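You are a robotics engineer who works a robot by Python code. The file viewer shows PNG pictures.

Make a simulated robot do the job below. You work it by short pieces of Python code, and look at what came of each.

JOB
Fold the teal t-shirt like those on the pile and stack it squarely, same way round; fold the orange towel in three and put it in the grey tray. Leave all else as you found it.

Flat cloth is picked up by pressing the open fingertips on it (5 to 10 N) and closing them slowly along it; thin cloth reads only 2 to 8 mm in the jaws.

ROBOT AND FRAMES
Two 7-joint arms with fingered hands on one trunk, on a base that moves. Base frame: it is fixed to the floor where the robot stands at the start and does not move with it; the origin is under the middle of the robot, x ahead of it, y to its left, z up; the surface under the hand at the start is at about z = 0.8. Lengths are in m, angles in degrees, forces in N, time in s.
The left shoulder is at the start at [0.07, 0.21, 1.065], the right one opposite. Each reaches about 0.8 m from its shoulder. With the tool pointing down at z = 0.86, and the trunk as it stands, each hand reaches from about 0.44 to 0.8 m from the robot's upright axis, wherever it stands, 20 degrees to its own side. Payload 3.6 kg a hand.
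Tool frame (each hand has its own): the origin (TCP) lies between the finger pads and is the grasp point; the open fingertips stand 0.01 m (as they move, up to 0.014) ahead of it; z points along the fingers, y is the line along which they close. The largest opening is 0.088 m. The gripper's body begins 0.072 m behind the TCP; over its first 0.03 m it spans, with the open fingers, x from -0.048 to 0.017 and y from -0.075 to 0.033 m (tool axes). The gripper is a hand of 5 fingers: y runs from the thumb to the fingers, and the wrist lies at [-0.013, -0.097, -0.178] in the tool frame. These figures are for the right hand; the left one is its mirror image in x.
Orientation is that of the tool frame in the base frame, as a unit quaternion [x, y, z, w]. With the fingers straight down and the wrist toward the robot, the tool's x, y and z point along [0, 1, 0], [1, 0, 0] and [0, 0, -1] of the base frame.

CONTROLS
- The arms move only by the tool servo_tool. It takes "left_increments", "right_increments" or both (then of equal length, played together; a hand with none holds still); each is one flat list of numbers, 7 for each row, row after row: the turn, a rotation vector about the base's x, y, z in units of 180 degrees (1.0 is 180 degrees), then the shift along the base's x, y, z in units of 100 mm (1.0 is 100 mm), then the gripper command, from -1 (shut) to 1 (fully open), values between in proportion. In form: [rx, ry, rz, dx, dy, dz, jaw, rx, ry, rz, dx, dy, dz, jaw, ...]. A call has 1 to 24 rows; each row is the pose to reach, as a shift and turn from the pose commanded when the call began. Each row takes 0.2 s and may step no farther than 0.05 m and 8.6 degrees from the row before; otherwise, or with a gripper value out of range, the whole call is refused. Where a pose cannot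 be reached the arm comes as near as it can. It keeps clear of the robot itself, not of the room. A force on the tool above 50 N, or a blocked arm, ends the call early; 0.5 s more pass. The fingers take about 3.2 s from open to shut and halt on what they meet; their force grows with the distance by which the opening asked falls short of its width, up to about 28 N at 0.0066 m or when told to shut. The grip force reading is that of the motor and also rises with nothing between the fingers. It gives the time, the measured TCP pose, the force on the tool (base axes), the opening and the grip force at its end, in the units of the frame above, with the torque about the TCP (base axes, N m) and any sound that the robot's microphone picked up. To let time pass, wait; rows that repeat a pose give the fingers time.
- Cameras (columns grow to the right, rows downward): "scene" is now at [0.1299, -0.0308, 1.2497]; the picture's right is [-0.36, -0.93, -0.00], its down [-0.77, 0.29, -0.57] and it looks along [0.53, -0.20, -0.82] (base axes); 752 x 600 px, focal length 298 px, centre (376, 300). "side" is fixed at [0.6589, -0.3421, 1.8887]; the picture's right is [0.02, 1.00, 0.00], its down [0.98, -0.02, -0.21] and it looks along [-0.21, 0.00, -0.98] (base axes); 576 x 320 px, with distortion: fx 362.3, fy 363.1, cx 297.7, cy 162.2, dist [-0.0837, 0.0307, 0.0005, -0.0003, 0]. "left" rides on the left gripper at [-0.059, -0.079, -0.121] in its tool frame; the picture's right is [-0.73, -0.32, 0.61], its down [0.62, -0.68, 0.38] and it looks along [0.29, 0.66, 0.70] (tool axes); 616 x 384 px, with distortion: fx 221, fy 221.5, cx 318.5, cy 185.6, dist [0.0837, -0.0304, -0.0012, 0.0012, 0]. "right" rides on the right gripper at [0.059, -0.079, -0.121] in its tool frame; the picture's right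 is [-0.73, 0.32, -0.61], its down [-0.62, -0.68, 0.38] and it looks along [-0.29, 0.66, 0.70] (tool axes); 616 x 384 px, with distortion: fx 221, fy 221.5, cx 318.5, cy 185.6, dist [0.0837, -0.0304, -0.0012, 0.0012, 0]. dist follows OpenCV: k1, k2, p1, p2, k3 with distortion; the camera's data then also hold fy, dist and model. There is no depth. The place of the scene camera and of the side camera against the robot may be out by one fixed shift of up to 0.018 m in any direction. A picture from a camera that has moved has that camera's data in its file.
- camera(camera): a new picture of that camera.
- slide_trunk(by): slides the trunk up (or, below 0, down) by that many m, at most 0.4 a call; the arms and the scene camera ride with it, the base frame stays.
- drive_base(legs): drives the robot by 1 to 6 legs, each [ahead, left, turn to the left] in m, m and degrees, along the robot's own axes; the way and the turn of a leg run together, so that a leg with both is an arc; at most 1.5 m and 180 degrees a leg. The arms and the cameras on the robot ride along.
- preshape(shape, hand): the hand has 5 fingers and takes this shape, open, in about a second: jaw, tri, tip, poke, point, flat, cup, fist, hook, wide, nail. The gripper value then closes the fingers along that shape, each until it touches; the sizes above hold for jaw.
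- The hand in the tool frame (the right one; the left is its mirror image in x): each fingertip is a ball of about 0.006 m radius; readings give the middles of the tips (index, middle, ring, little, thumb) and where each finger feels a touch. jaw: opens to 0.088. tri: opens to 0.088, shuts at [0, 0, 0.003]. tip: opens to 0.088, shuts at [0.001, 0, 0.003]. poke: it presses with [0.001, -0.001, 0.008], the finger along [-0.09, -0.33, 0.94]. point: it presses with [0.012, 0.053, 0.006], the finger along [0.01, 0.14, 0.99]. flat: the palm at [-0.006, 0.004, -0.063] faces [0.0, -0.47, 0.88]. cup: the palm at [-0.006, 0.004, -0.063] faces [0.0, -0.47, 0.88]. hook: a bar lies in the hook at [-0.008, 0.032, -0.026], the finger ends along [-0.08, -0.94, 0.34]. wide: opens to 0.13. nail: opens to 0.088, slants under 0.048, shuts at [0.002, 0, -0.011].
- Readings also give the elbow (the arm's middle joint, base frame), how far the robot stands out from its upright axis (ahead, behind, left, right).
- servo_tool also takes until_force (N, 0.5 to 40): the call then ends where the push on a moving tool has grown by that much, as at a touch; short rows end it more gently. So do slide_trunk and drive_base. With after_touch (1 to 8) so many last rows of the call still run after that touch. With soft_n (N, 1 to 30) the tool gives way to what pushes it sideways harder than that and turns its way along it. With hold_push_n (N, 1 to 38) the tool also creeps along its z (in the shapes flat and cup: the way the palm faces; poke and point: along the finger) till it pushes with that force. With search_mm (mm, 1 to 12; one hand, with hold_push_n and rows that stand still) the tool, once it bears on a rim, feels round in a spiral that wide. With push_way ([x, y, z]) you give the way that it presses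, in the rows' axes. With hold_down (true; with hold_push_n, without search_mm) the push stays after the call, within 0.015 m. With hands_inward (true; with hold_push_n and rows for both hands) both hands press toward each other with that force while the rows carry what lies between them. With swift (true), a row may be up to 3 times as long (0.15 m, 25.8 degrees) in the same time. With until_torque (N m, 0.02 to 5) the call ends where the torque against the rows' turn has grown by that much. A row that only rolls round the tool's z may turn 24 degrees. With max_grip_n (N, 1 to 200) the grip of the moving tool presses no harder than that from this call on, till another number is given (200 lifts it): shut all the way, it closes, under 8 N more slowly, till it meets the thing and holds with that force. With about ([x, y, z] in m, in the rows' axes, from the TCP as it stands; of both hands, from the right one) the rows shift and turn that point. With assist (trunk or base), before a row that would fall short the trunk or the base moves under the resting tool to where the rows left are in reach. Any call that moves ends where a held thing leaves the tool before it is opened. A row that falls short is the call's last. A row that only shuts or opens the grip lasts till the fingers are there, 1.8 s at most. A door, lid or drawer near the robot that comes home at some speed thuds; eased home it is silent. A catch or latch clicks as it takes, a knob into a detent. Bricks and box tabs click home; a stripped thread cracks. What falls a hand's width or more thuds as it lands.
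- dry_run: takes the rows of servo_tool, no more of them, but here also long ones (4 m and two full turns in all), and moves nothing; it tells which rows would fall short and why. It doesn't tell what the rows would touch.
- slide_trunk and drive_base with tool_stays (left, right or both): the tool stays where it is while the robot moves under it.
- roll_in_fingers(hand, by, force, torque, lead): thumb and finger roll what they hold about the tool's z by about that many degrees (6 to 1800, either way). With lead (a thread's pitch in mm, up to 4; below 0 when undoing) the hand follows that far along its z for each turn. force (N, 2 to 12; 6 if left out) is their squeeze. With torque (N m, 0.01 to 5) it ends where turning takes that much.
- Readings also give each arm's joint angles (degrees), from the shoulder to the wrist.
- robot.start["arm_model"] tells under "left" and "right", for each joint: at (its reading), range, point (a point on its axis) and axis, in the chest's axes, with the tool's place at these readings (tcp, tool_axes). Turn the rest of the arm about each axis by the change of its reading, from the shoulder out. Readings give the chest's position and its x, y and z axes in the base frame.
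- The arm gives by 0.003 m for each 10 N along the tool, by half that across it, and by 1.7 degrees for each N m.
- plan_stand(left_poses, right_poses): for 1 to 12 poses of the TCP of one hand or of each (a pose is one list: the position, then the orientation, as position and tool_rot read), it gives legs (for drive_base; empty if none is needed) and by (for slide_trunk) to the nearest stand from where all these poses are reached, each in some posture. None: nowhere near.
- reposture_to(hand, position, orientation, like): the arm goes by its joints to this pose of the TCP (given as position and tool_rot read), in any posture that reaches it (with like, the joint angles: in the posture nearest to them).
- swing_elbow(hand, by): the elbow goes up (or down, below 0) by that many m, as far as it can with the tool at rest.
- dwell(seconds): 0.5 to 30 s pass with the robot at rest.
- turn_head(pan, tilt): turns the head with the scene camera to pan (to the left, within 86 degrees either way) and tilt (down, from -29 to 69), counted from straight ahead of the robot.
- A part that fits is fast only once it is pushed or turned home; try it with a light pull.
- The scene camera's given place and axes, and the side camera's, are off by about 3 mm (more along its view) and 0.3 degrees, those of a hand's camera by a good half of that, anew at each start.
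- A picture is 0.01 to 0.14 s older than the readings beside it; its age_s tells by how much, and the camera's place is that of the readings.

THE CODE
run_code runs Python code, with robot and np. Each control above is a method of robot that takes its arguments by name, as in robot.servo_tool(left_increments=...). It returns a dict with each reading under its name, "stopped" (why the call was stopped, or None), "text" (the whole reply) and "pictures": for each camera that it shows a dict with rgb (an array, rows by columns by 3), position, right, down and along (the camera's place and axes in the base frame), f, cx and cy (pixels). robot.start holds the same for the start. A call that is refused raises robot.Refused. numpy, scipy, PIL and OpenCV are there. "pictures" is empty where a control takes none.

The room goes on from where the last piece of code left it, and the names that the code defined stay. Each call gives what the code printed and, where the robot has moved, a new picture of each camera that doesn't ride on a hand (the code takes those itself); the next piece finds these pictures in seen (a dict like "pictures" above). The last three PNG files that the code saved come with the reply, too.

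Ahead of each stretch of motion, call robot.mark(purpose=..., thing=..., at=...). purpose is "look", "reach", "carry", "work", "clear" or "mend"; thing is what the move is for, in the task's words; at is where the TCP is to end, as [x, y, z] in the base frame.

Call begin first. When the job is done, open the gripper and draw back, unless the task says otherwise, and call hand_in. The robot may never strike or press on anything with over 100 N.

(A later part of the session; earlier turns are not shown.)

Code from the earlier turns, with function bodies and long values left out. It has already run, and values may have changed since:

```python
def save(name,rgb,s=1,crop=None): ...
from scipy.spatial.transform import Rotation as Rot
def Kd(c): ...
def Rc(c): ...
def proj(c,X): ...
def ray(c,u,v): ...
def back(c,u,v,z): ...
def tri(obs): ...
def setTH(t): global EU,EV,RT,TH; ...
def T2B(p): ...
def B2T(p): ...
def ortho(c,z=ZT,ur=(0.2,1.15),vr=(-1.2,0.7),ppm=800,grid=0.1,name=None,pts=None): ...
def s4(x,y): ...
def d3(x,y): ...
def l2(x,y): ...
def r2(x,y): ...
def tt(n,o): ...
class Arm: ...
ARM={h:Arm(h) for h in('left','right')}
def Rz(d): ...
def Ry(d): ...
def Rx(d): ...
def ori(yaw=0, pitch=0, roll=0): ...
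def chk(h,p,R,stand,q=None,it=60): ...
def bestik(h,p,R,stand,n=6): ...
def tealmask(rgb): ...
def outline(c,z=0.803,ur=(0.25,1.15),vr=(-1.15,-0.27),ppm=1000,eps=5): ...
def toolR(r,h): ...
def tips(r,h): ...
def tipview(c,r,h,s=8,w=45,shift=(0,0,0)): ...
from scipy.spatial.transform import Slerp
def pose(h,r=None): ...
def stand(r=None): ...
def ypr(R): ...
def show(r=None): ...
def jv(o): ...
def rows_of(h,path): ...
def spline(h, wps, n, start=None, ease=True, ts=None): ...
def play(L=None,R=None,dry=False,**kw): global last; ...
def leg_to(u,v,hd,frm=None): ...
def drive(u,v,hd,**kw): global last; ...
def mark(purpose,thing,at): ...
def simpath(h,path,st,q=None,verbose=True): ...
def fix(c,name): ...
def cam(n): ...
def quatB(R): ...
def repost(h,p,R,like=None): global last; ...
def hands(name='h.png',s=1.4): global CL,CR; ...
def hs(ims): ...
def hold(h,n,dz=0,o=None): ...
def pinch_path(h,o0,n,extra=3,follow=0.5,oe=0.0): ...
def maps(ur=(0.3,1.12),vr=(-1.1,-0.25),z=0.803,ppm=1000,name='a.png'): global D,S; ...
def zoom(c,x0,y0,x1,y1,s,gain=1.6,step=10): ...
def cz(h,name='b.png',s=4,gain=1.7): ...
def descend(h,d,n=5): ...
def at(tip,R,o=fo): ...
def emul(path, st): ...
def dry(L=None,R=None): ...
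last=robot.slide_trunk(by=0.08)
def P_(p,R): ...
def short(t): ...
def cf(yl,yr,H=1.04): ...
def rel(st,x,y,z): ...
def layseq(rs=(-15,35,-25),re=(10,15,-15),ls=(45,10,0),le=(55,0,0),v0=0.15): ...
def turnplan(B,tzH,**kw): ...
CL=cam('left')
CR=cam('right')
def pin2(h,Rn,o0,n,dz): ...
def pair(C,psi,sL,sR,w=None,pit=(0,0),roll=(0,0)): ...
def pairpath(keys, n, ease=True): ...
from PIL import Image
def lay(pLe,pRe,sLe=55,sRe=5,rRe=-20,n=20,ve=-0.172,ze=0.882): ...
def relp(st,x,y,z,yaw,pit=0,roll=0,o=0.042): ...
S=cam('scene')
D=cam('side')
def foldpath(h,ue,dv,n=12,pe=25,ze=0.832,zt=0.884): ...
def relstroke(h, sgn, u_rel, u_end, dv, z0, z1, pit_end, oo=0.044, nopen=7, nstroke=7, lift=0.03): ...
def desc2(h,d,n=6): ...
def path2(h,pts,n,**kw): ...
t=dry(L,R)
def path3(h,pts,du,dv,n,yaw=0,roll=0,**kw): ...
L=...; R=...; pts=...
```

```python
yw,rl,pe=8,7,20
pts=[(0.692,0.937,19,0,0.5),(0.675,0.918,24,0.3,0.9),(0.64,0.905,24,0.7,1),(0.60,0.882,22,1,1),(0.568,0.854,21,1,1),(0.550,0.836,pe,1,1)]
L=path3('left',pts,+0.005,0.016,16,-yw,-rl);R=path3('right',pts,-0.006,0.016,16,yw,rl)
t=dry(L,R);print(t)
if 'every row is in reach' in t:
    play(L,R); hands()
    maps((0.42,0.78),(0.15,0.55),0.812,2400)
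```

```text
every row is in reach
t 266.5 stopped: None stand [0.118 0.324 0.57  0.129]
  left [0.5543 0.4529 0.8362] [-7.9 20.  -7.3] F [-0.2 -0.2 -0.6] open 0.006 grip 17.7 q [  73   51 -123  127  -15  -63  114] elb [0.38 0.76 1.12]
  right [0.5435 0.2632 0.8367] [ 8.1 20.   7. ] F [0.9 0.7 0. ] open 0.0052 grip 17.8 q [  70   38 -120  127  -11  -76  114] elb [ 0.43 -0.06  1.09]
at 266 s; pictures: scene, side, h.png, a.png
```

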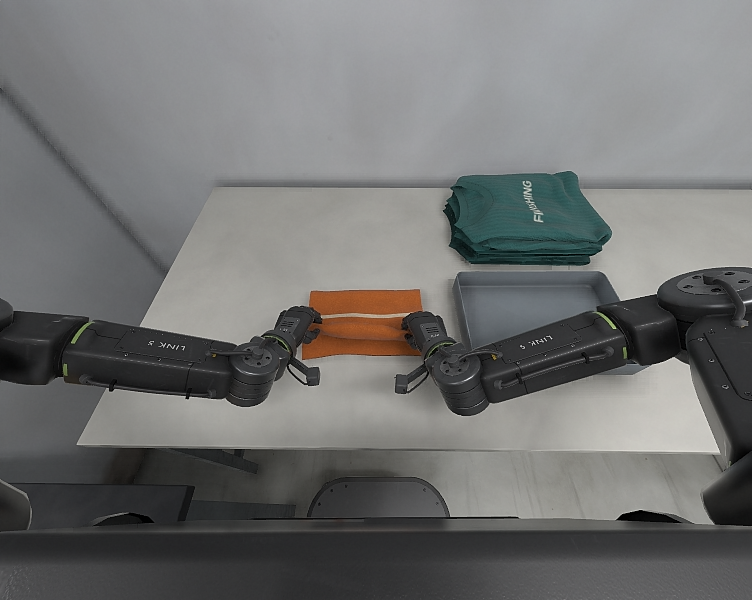

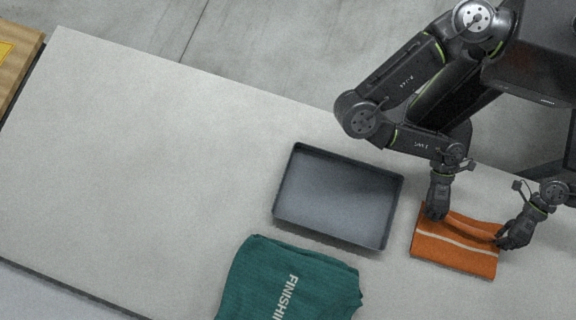

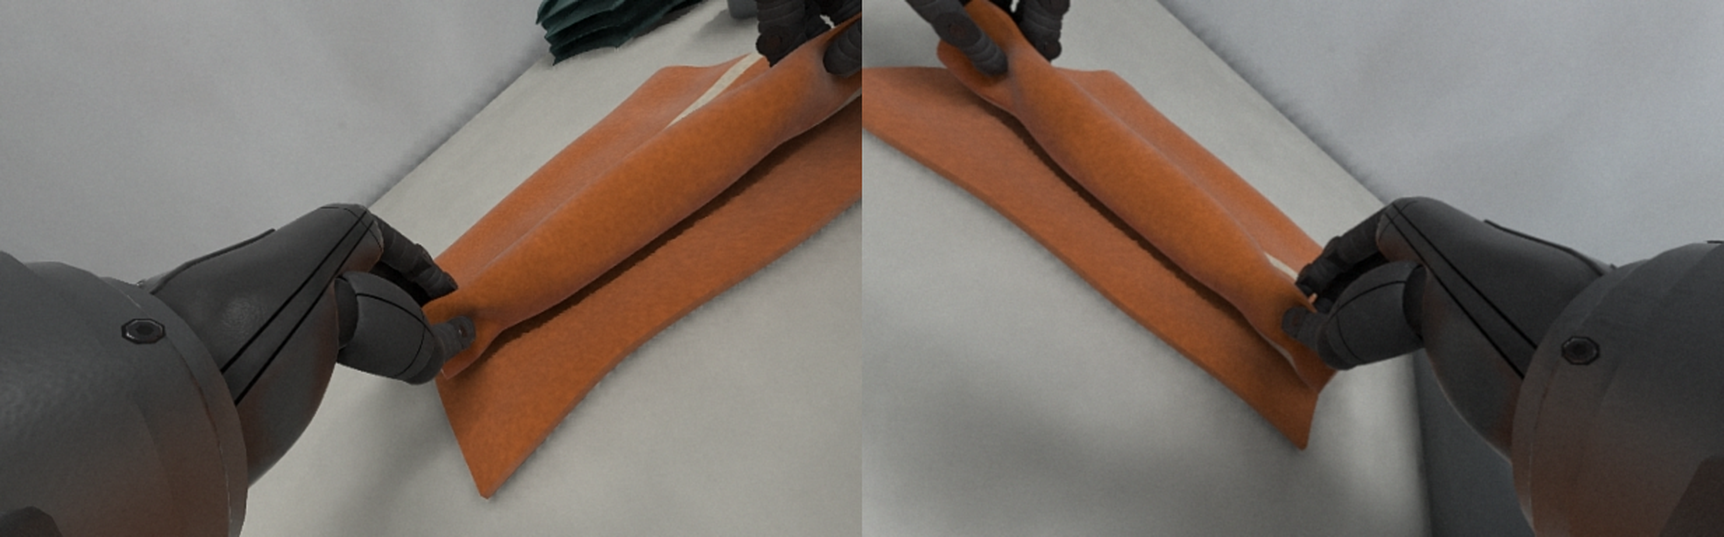

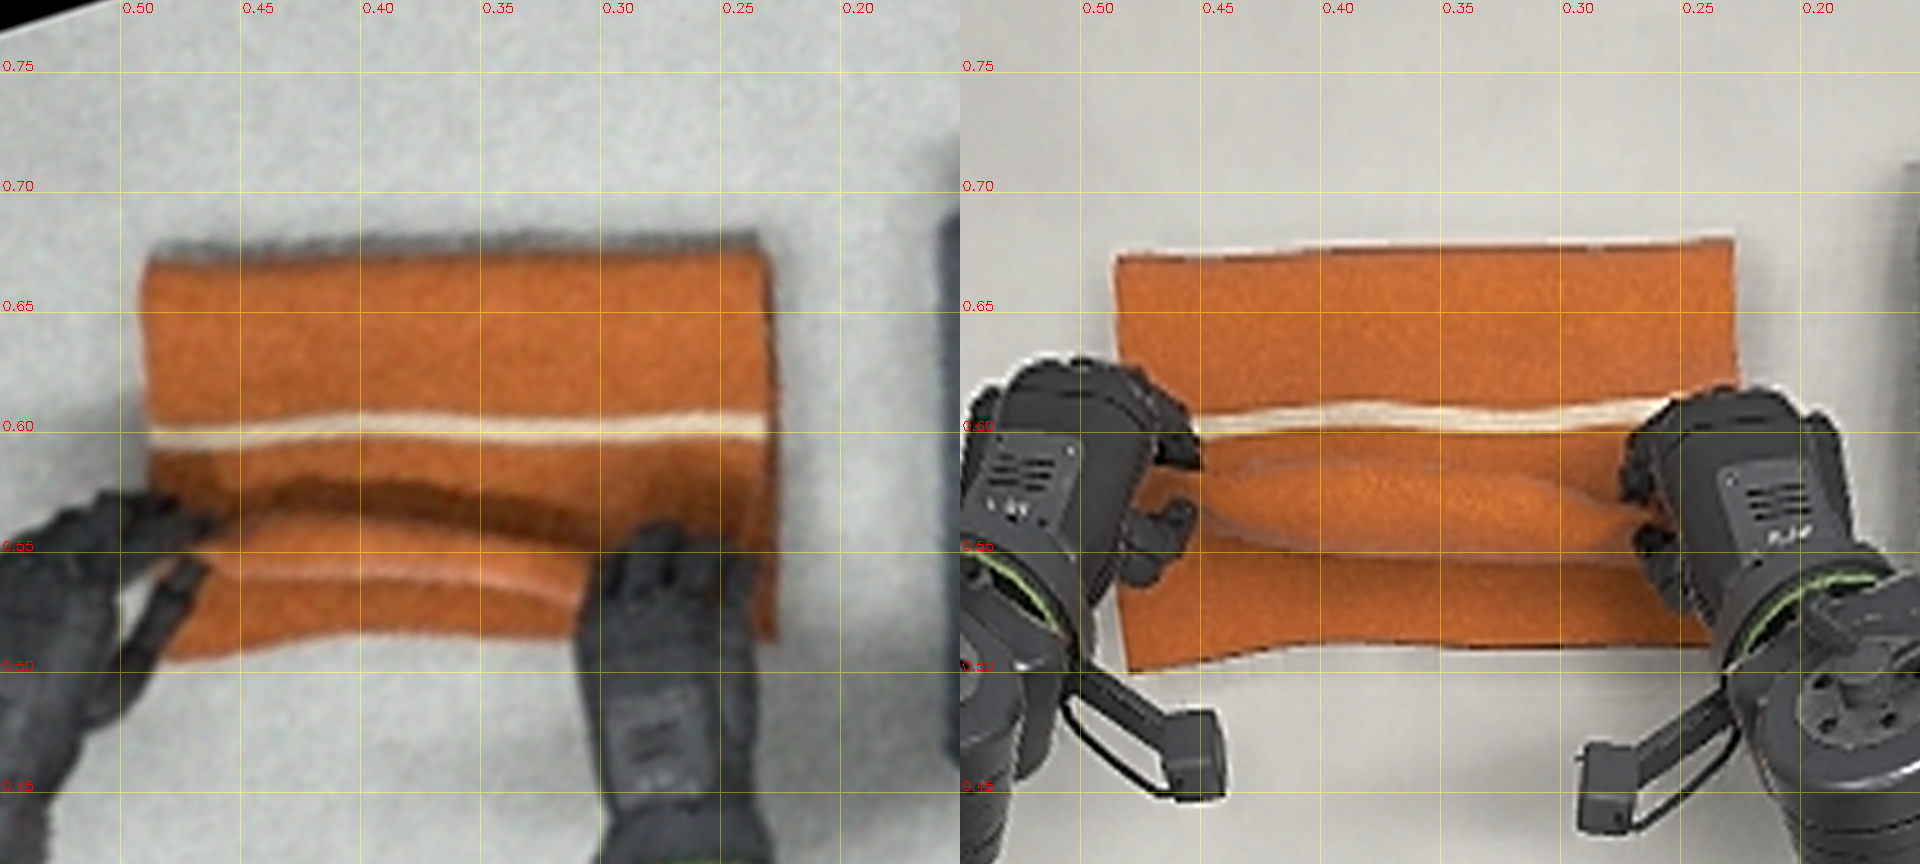

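```python
def release(h,du,oo=0.046,tail=((-0.010,0.012,0.052),(-0.012,0.030,0.058),(-0.006,0.046,0.062)),Rend=None):
    p,R=pose(h);out=[]
    f=[0,0.06,0.18,0.34,0.52,0.70,0.86,1.0];os_=np.linspace(0.010,oo,8)
    for a,o in zip(f,os_): out.append((p+[du*a,0,0],R,o))
    sl=Slerp([0,1],Rot.from_matrix(np.array([R,R if Rend is None else Rend])))
    for i,(d,z,o) in enumerate(tail): out.append((p+[du+d,0,z],sl((i+1)/len(tail)).as_matrix(),o))
    return out
L=release('left',-0.026,Rend=ori(-6,10,-5));R=release('right',-0.024,Rend=ori(6,10,5))
mark('clear','orange towel',L[-1][0])
t=dry(L,R);print(t)
if 'every row is in reach' in t:
    play(L,R); hands()
    maps((0.42,0.78),(0.15,0.55),0.812,2400)
```

```text
every row is in reach
t 270.2 stopped: None stand [0.118 0.324 0.47  0.129]
  left [0.5225 0.4533 0.8816] [-6.1 10.  -5. ] F [ 0.1  0.  -0.4] open 0.0625 grip 0.0 q [  80   54 -118  138    7  -70  104] elb [0.38 0.77 1.15]
  right [0.5133 0.2627 0.8823] [ 6.1 10.1  5.1] F [0.3 0.5 0.1] open 0.0628 grip 0.0 q [-10   1 -26 137 -13 -80  16] elb [0.16 0.12 0.89]
at 270 s; pictures: scene, side, h.png, a.png
```

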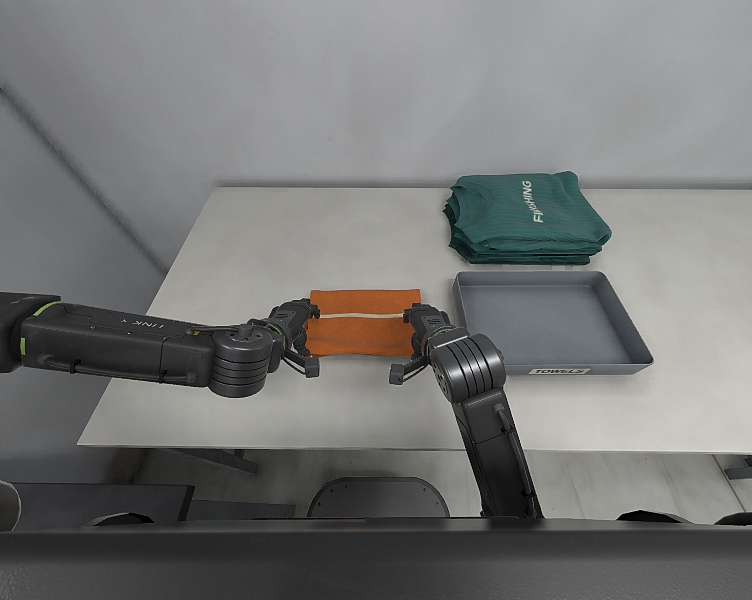

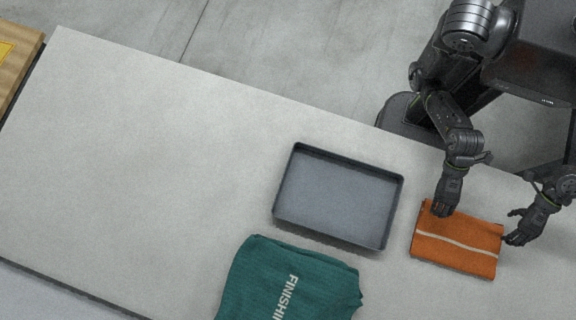

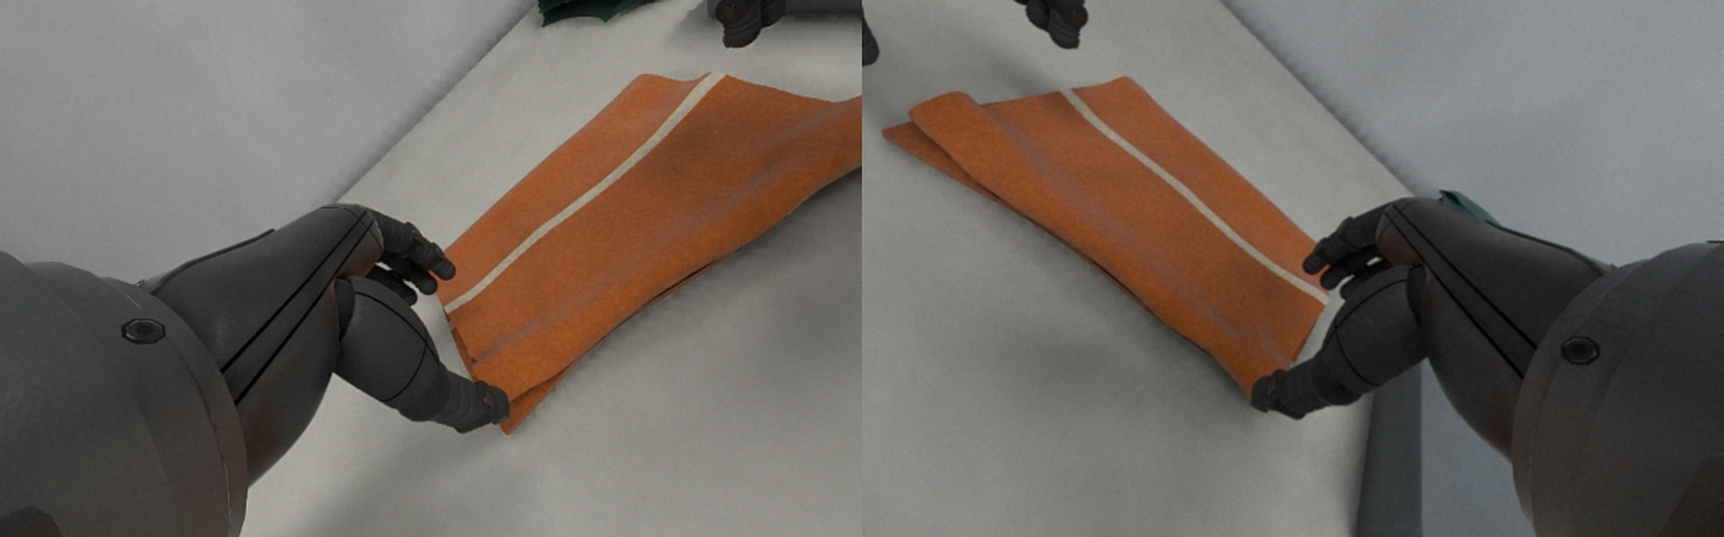

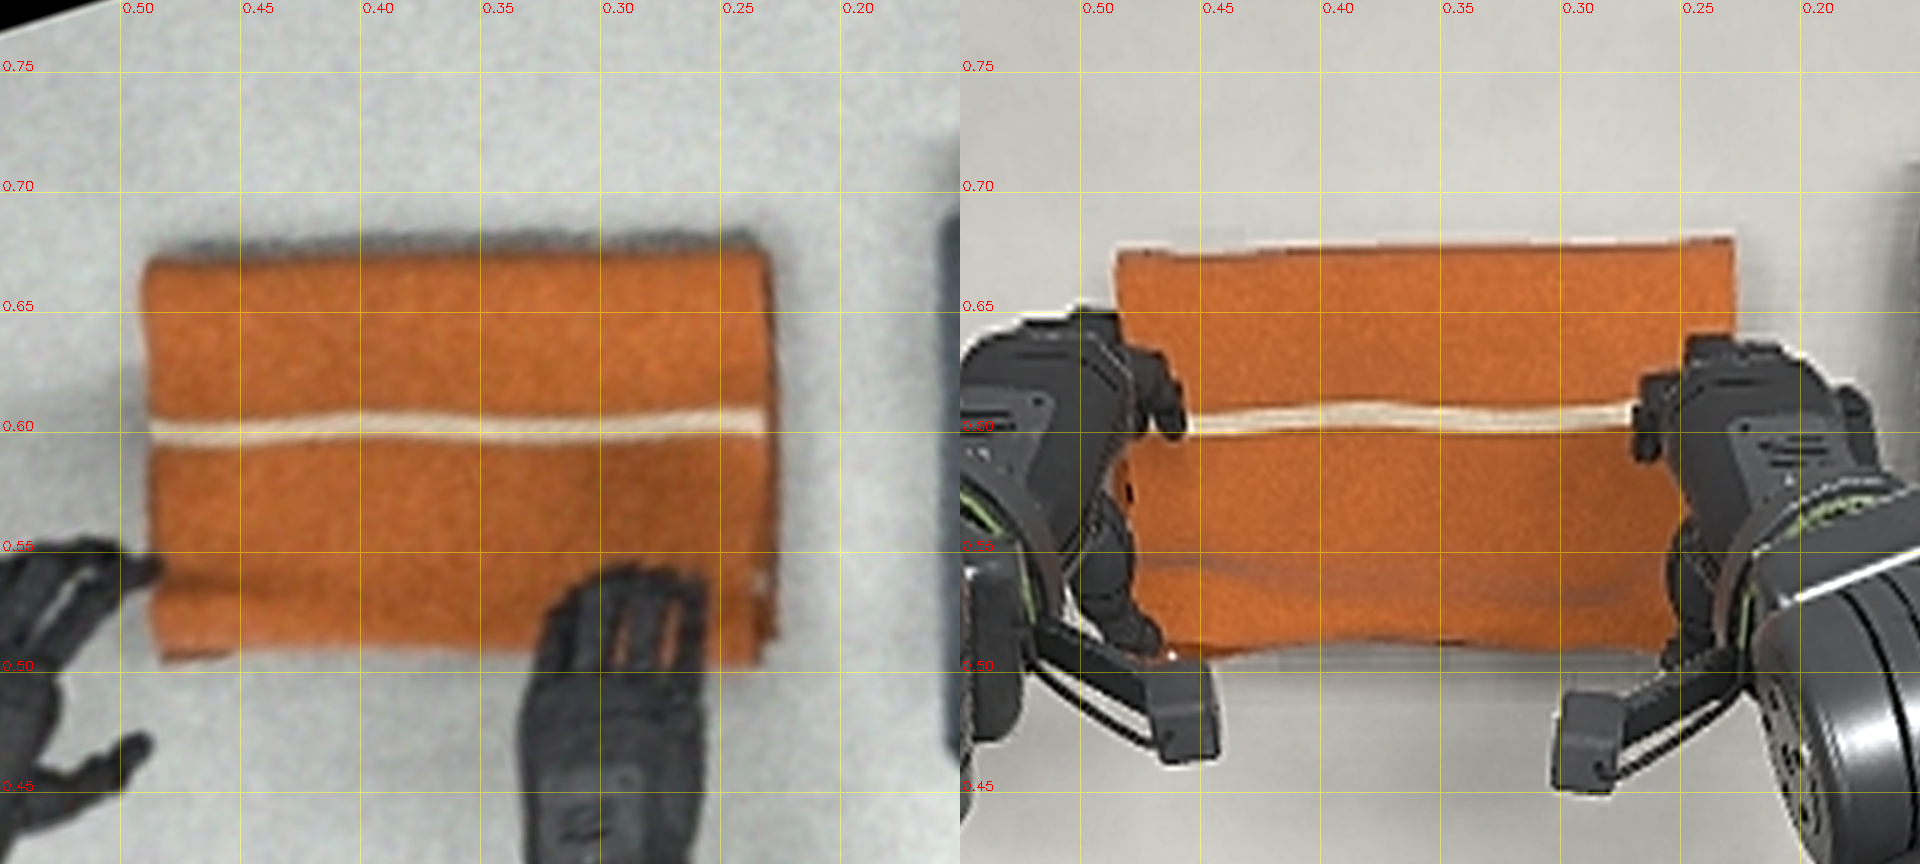

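```python
Image.fromarray(np.clip(hs([ortho(c,0.810,(0.46,0.70),(0.19,0.53),2800,0.02) for c in (CL,CR)])*1.3,0,255).astype(np.uint8)).save('a.png')
Image.fromarray(np.clip(hs([ortho(c,0.856,(0.43,0.73),(-0.22,0.18),2400,0.02) for c in (D,S)])*1.6,0,255).astype(np.uint8)).save('b.png')
O=0.043;to=np.array([0,-(O/2+0.006),0.003])
s0=stand()
for yw in (0,6):
    RL=ori(-yw,8);RR=ori(yw,8)
    gL=np.array([0.497,0.447,0.807])-RL@to;gR=np.array([0.494,0.268,0.807])-RR@to
    def both(g,Rg,sg): 
        return [(g+[0,0,0.025],Rg,O),(g,Rg,O),(g+[-0.012,0,0],Rg,0),(g+[0.02,0,0.06],Rg,0),(g+[0.05,0,0.13],ori(sg*yw,4),0),(g+[0.03,0,0.205],ori(sg*yw,0),0)]
    print(gL.round(3),gR.round(3),short(dry(both(gL,RL,-1),both(gR,RR,1))))
    for st in [(0.118,-0.03,0,s0[3]),(0.08,-0.03,0,s0[3])]:
        lay_=lambda v,sg:[(np.array([u,v,z]),ori(sg*yw,p),0) for u,z,p in [(0.51,0.96,-5),(0.53,0.91,-12),(0.59,0.865,-18),(0.63,0.835,-20),(0.65,0.835,-15),(0.64,0.92,0)]]
        LL=both(gL,RL,-1)+lay_(0.065,-1);RRr=both(gR,RR,1)+lay_(-0.114,1);sts=[s0]*6+[st]*6
        print('  ',st,short(dry(emul(LL,sts),emul(RRr,sts))))
print([k for k in last if 'torque' in k])
```

```text
[0.524 0.447 0.814] [0.521 0.268 0.814] right  row 4, 5, 6 (row 4: the arm would meet the robot's body
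   (0.118, -0.03, 0, 0.1291) right  row 4, 5, 6, 7, 8, 9, 10, 11, 12 (row 4: the arm would meet the robot's body
   (0.08, -0.03, 0, 0.1291) right  row 4, 5, 6, 7, 8, 9, 10, 11, 12 (row 4: the arm would meet the robot's body
[0.524 0.444 0.814] [0.521 0.271 0.814] right  row 5, 6 (row 5: the arm would meet the robot's body
   (0.118, -0.03, 0, 0.1291) right  row 5, 6, 7, 8, 9, 10, 11, 12 (row 5: the arm would meet the robot's body
   (0.08, -0.03, 0, 0.1291) right  row 5, 6, 7, 8, 9, 10, 11, 12 (row 5: the arm would meet the robot's body
['left_torque', 'right_torque']
at 270 s; pictures: scene, side, a.png, b.png
```

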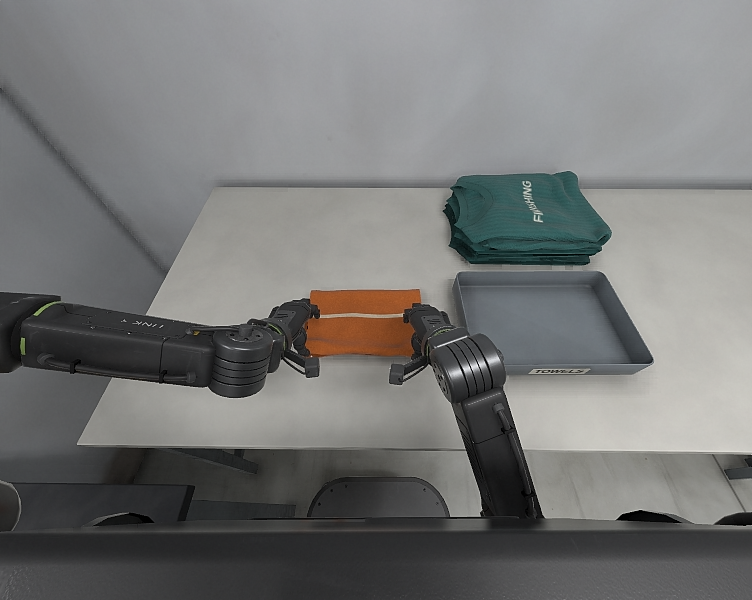

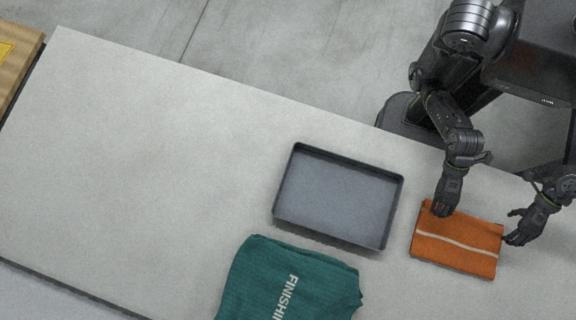

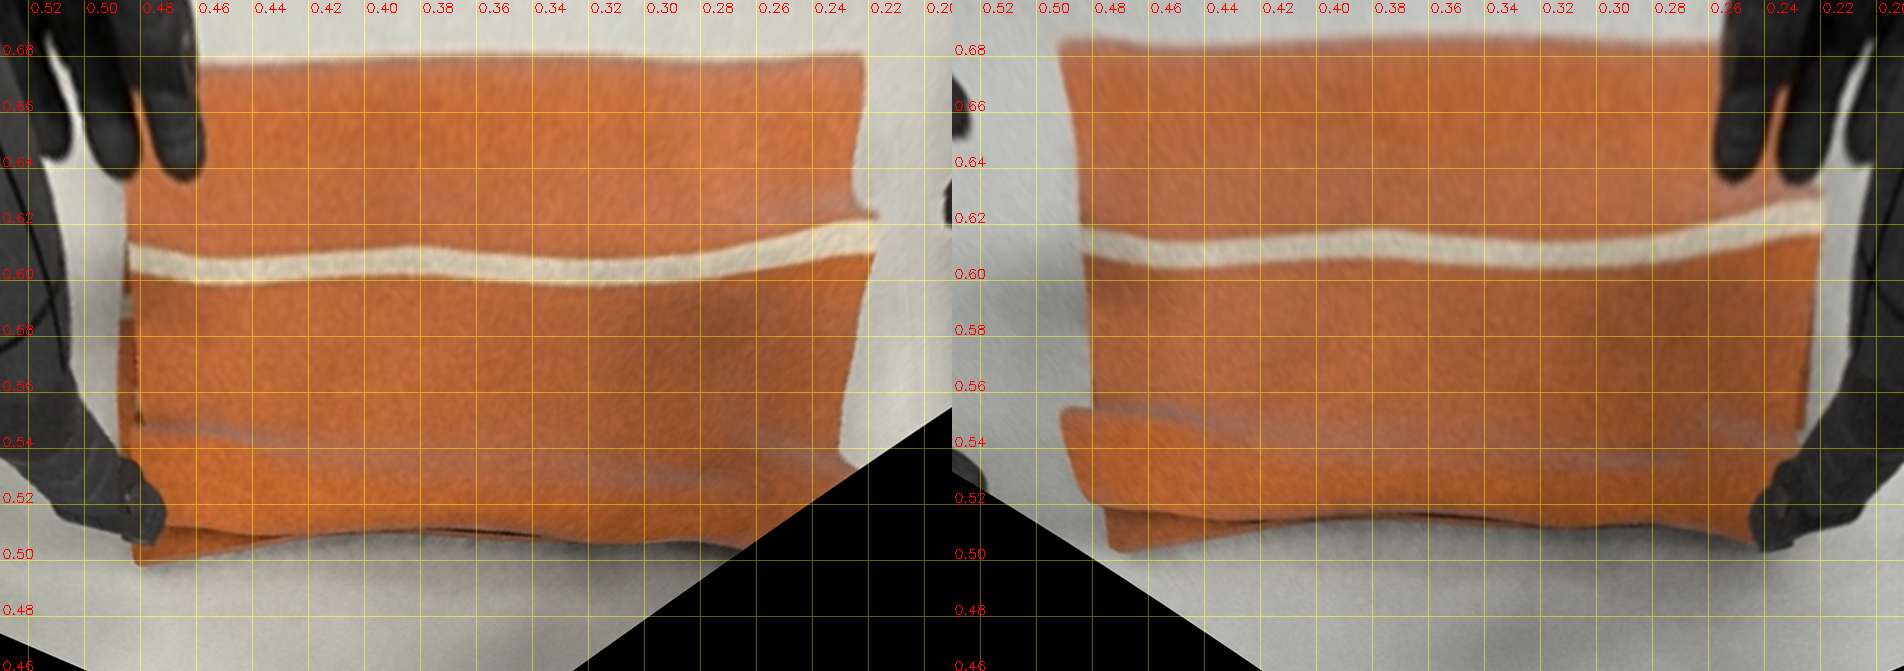

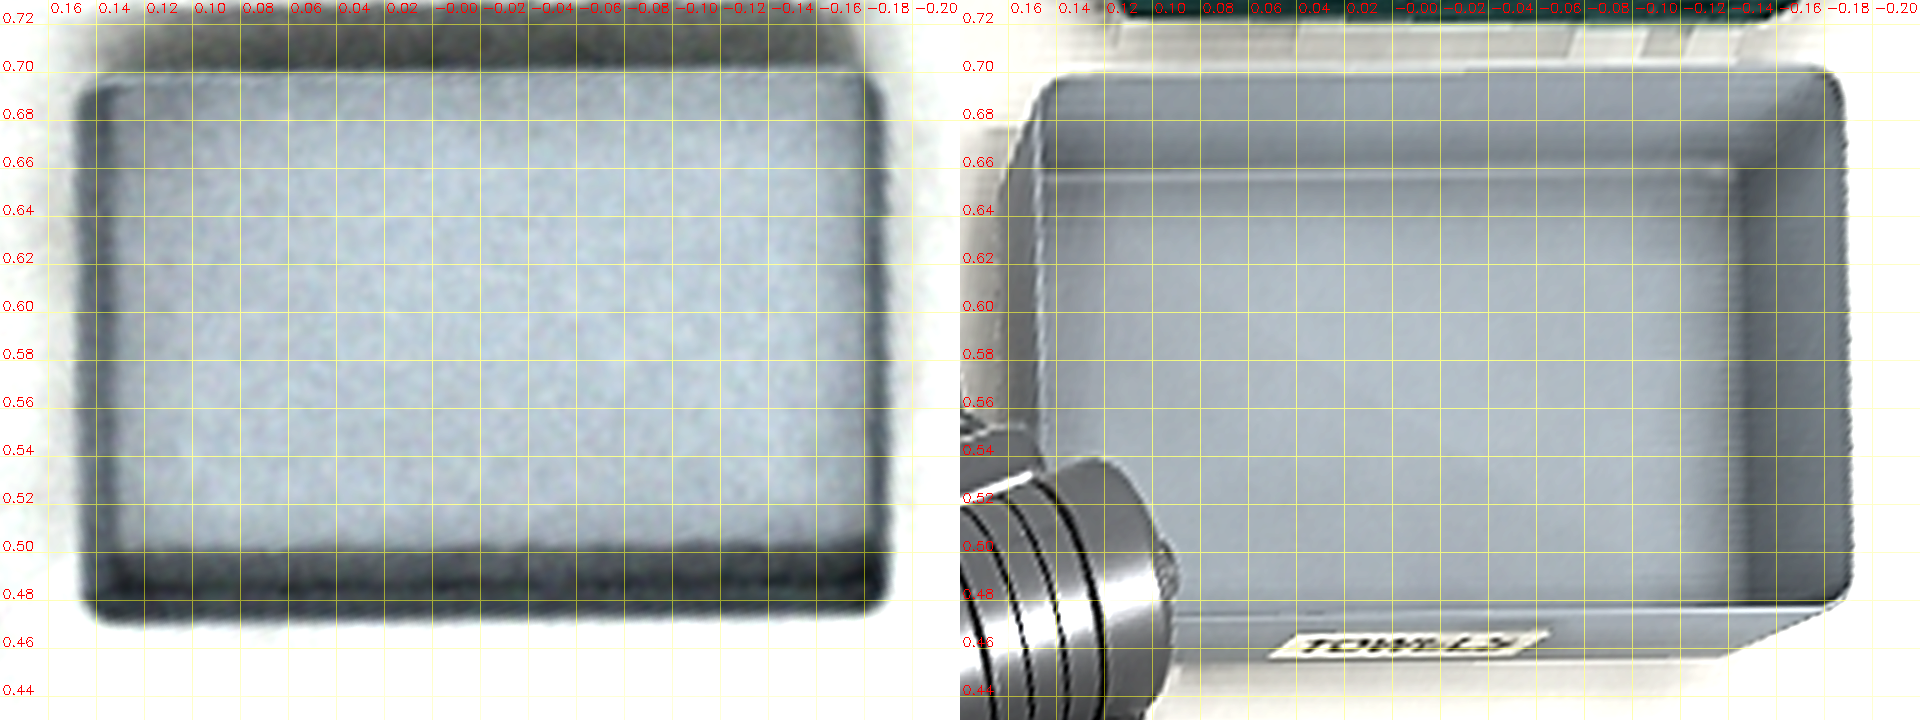

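```python
mark('reach','orange towel',[0.522,0.27,0.814])
s0=stand()
drive(0.075,s0[1],0.0,tool_stays='both')
last=robot.swing_elbow(hand='right',by=0.24);show()
O=0.043;to=np.array([0,-(O/2+0.006),0.003]);s0=stand();yw=3
RL=ori(-yw,8);RR=ori(yw,8)
gL=np.array([0.496,0.448,0.807])-RL@to;gR=np.array([0.494,0.267,0.807])-RR@to
for st in [(0.075,-0.02,0,s0[3]),(0.11,-0.02,0,s0[3])]:
    LL=both(gL,RL,-1)+lay_(0.069,-1);RRr=both(gR,RR,1)+lay_(-0.111,1);sts=[s0]*6+[st]*6
    print('  ',st,short(dry(emul(LL,sts),emul(RRr,sts))))
```

```text
t 272.1 stopped: None stand [ 0.073  0.323 -0.03   0.129]
  left [0.5223 0.4533 0.8821] [-6.1  9.9 -5.1] F [ 0.6 -0.2 -0.4] open 0.0625 grip 0.0 q [  82   53 -116  131   12  -64  101] elb [0.35 0.76 1.15]
  right [0.5136 0.2634 0.8828] [ 6.2 10.1  4.9] F [-0.1  0.5 -0.2] open 0.0629 grip 0.0 q [ -2  -1 -23 129 -10 -80  15] elb [0.16 0.13 0.89]
t 272.6 stopped: None stand [ 0.073  0.323 -0.03   0.129]
  left [0.5226 0.4534 0.8819] [-6.1  9.9 -5.1] F [ 0.6 -0.5 -0.7] open 0.0625 grip 0.0 q [  82   53 -116  131   12  -64  101] elb [0.35 0.76 1.15]
  right [0.5139 0.2634 0.8828] [ 6.2 10.1  4.9] F [ 0.2  0.5 -0.2] open 0.0629 grip 0.3 q [ -2  -1 -23 129 -10 -80  15] elb [0.16 0.13 0.89]
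   (0.075, -0.02, 0, 0.1291) right  row 5, 6, 7, 8, 9, 10, 11, 12 (row 5: the arm would meet the robot's body
   (0.11, -0.02, 0, 0.1291) right  row 5, 6, 7, 8, 9, 10, 11, 12 (row 5: the arm would meet the robot's body
at 273 s; pictures: scene, side
```

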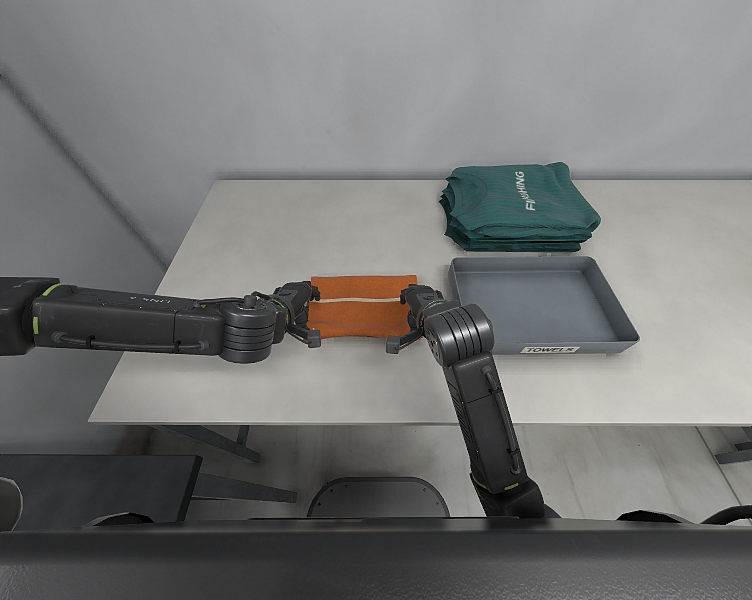

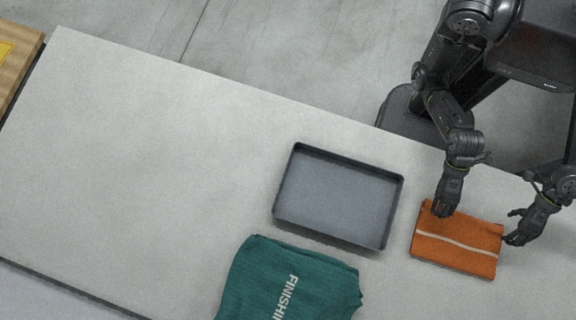

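```python
a=ARM['right']
import linecache
print(last['text'][-500:])
s0=stand();a=ARM['right'];print(np.degrees(a.rg).round(0).tolist())
qn=np.radians(last['right_joint angles'])
def w(q):
    t,Rq,pts,ax=a.fk(q,True);o=np.array([s0[0],s0[1],1.0644+s0[3]]);Z=Rz(s0[2])
    return Z@t+o,Z@Rq,pts@Z.T+o
print(w(qn)[0])
tgt=gR+[0,0,0.075]
q1,e,ang=chk('right',tgt,RR,s0,np.radians([80,42,-115,125,15,-70,100]));print(np.degrees(q1).round(0),e,ang)
for f in np.linspace(0,1,9):
    t,Rq,pts=w(qn+(q1-qn)*f)
    print(round(f,2),t.round(3),ypr(Rq).round(0),'elb',pts[3].round(2),'wr',pts[5].round(2))
```

```text
57, 0.038, -0.0116], [0.0005, -0.0376, 0.0032]]
right_joint angles: [-2.2, -0.9, -23.3, 129.0, -9.9, -80.5, 15.1]
right_elbow: [0.193, 0.065, 0.886]
right hand out of reach, approached as far as the arm can: row 1
trunk travel left (down, up): [-0.729, 0.211]
robot x, y, heading: [0.1798, 0.2785, -20.1]
stands out: [0.5, 0.27, 0.51, 0.27]
chest position: [0.1818, 0.2761, 1.1935]
chest axes: [[0.9397, -0.3419, -0.0019], [0.3419, 0.9397, -0.0008], [0.0021, 0.0001, 1.0]]
head pan, tilt: [0.0, 55.1]
[[-66.0, 170.0], [-23.0, 147.0], [-147.0, 147.0], [2.0, 144.0], [-164.0, 164.0], [-81.0, 81.0], [-172.0, 172.0]]
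[0.51003314 0.26553002 0.88442734]
[  90.   29. -120.  125.   26.  -78.  113.] 3.881441354699199e-16 1.6011825322042224e-14
0.0 [0.51  0.266 0.884] [ 6. 10.  5.] elb [0.16 0.13 0.89] wr [0.39 0.22 1.04]
0.12 [0.52  0.342 0.943] [12. 18. 11.] elb [0.21 0.12 0.89] wr [0.39 0.27 1.08]
0.25 [0.504 0.402 0.98 ] [18. 22. 15.] elb [0.27 0.1  0.91] wr [0.38 0.3  1.1 ]
0.38 [0.479 0.44  0.989] [24. 23. 16.] elb [0.32 0.08 0.94] wr [0.36 0.32 1.11]
0.5 [0.458 0.452 0.975] [28. 20. 14.] elb [0.36 0.07 0.98] wr [0.35 0.33 1.1 ]
0.62 [0.452 0.439 0.947] [28. 16. 11.] elb [0.39 0.05 1.03] wr [0.35 0.33 1.09]
0.75 [0.463 0.401 0.917] [24. 11.  8.] elb [0.41 0.03 1.08] wr [0.36 0.32 1.07]
0.88 [0.488 0.343 0.896] [15.  8.  4.] elb [0.42 0.01 1.13] wr [0.38 0.29 1.06]
1.0 [0.521 0.268 0.889] [ 3.  8. -0.] elb [ 0.42 -0.01  1.18] wr [0.4  0.25 1.05]
at 273 s; pictures: none, as the robot has not moved
```

```python
s0=stand();yw=3
def pick(g,Rg): return [(g+[0,0,0.025],Rg,O),(g,Rg,O),(g+[-0.012,0,0],Rg,0),(g+[-0.002,0,0.025],Rg,0),(g+[0.02,0,0.05],Rg,0)]
for tz in (0.27,0.30):
  for ub in (0.075,0.11):
    for pe in (-18,-10,0):
        st=(ub,-0.02,0,tz)
        lay_=lambda v,sg:[(np.array([u,v,z]),ori(sg*yw,p),0) for u,z,p in [(0.51,0.96,4),(0.53,0.91,pe*0.4),(0.59,0.865,pe*0.8),(0.63,0.835,pe),(0.65,0.835,pe),(0.65,0.92,0)]]
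        LL=pick(gL,RL)+lay_(0.069,-1);RRr=pick(gR,RR)+lay_(-0.111,1);sts=[s0]*5+[st]*6
        print('  ',st,pe,short(dry(emul(LL,sts),emul(RRr,sts))))
```

```text
(0.075, -0.02, 0, 0.27) -18 every row is in reach
   (0.075, -0.02, 0, 0.27) -10 every row is in reach
   (0.075, -0.02, 0, 0.27) 0 every row is in reach
   (0.11, -0.02, 0, 0.27) -18 every row is in reach
   (0.11, -0.02, 0, 0.27) -10 every row is in reach
   (0.11, -0.02, 0, 0.27) 0 every row is in reach
   (0.075, -0.02, 0, 0.3) -18 every row is in reach
   (0.075, -0.02, 0, 0.3) -10 every row is in reach
   (0.075, -0.02, 0, 0.3) 0 every row is in reach
   (0.11, -0.02, 0, 0.3) -18 every row is in reach
   (0.11, -0.02, 0, 0.3) -10 every row is in reach
   (0.11, -0.02, 0, 0.3) 0 every row is in reach
at 273 s; pictures: scene, side
```

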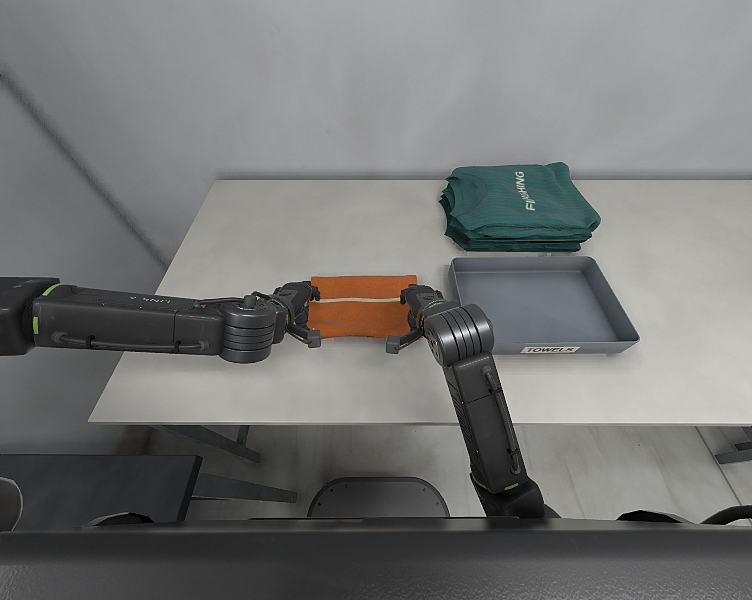

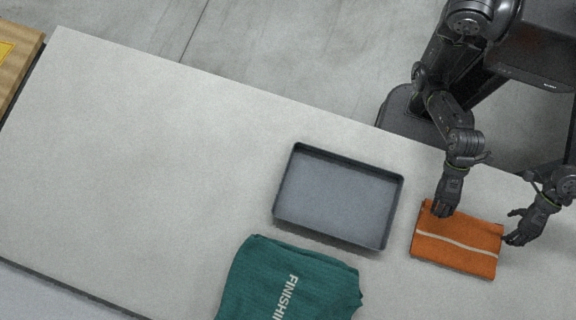

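```python
up=np.array([0,0,0.022])
L=spline('left',[(gL+up,RL,O)],5);R=spline('right',[(gR+up,RR,O)],5)
L=[(a_,b_,O) for a_,b_,c_ in L];R=[(a_,b_,O) for a_,b_,c_ in R]
t=dry(L,R);print(t)
if 'every row is in reach' in t:
    play(L,R); hands()
    print(B2T(last['left_torque']).round(3),B2T(last['right_torque']).round(3))
    T0={h:B2T(last[h+'_torque']) for h in ('left','right')};F0={h:B2T(last[h+'_contact_force']) for h in ('left','right')}
    tl=B2T(tips(last,'left'));tr=B2T(tips(last,'right'));print(tl.round(4),tr.round(4))
    Image.fromarray(np.clip(hs([ortho(CL,0.808,(0.45,0.61),(0.36,0.52),5000,0.02,pts=tl),ortho(CR,0.808,(0.45,0.61),(0.19,0.35),5000,0.02,pts=tr)])*1.3,0,255).astype(np.uint8)).save('a.png')
```

```text
every row is in reach
t 274.3 stopped: None stand [ 0.073  0.323 -0.03   0.129]
  left [0.5224 0.4465 0.8361] [-3.   7.9  0. ] F [ 0.3 -0.1 -0.1] open 0.0428 grip 0.1 q [  76   44 -116  125   11  -72  103] elb [0.37 0.73 1.12]
  right [0.5206 0.2684 0.8357] [3.  8.1 0.1] F [-0.1  0.5 -0.1] open 0.0424 grip 0.1 q [ -2   1 -28 120 -18 -77  23] elb [0.16 0.12 0.89]
[ 0.01  -0.028  0.03 ] [-0.021 -0.029 -0.03 ]
[[0.5492 0.4402 0.8377]
 [0.5509 0.454  0.8366]
 [0.5514 0.468  0.8397]
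 [0.5518 0.4814 0.8498]
 [0.4954 0.4474 0.8291]] [[0.5472 0.2751 0.8359]
 [0.5495 0.2611 0.8352]
 [0.5496 0.2477 0.8391]
 [0.5497 0.2348 0.8493]
 [0.4933 0.267  0.8288]]
at 274 s; pictures: scene, side, h.png, a.png
```

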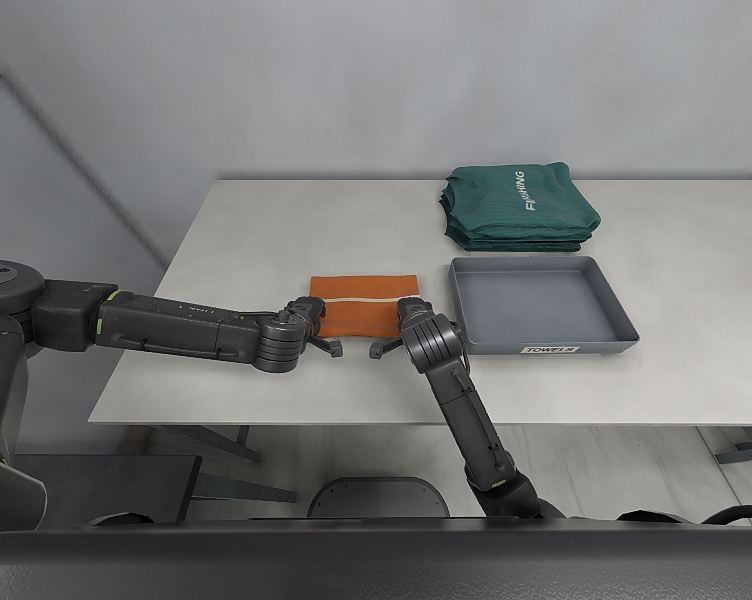

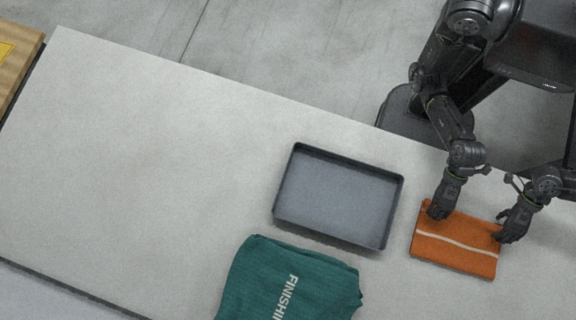

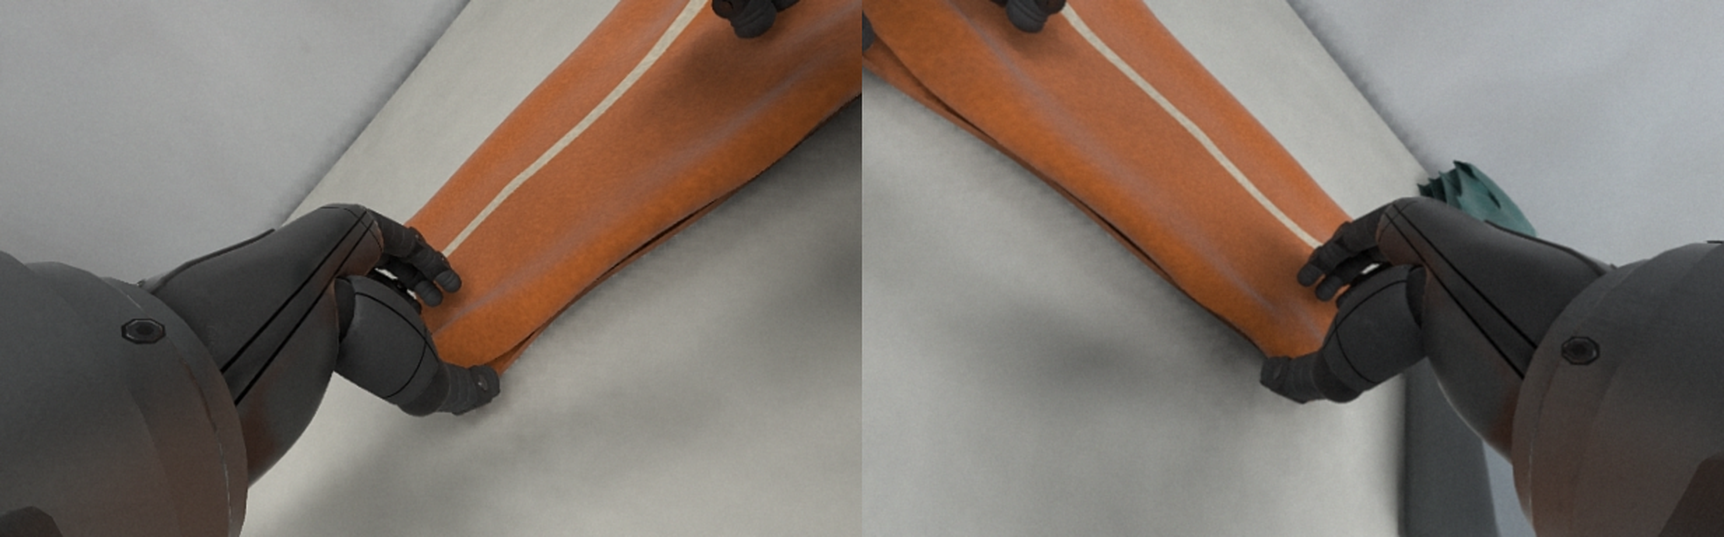

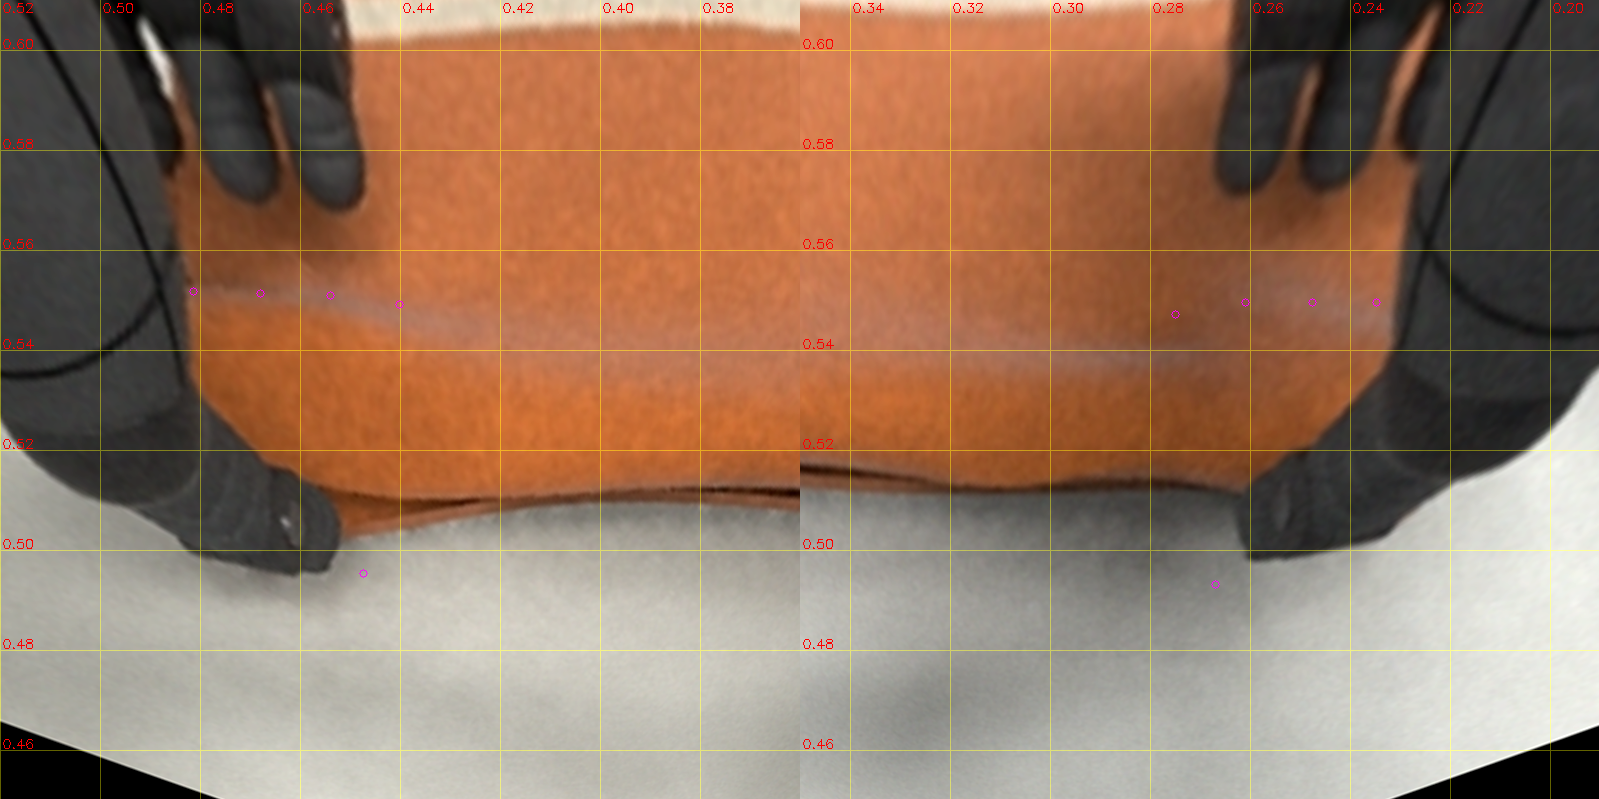

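```python
play(desc2('left',[0.001,0,-0.020]),desc2('right',[0.003,0,-0.020]),hold_push_n=7)
for h in ('left','right'):
    F=B2T(last[h+'_contact_force'])-F0[h];Tq=B2T(last[h+'_torque'])-T0[h]
    print(h,'F',F.round(1),'T',Tq.round(3),'cop du',round(-(Tq[1]+F[0]*0.008)/F[2],4),B2T(tips(last,h))[:,2].round(4))
hands()
```

```text
t 276.2 stopped: None stand [ 0.073  0.323 -0.03   0.129]
  left [0.5239 0.4461 0.8139] [-3.   7.9 -0.1] F [-0.6 -0.7  9.3] open 0.0433 grip 0.1 q [  73   43 -116  121    8  -70  104] elb [0.37 0.72 1.11]
  right [0.5234 0.2682 0.8142] [3.  8.3 0.1] F [-0.9 -0.1  8.6] open 0.0424 grip 0.0 q [ -2   1 -28 116 -18 -72  24] elb [0.16 0.12 0.89]
   left_touch [None, None, None, None, [-0.0033, -0.031, 0.0102]]
   right_touch [None, None, None, None, [0.0029, -0.0309, 0.0103]]
left F [-0.8 -0.6  9.4] T [0.101 0.016 0.04 ] cop du -0.0009 [0.8156 0.8149 0.8174 0.8275 0.8079]
right F [-0.8 -0.6  8.7] T [0.01  0.089 0.03 ] cop du -0.0094 [0.8145 0.8149 0.8177 0.8279 0.8082]
at 276 s; pictures: scene, side, h.png
```

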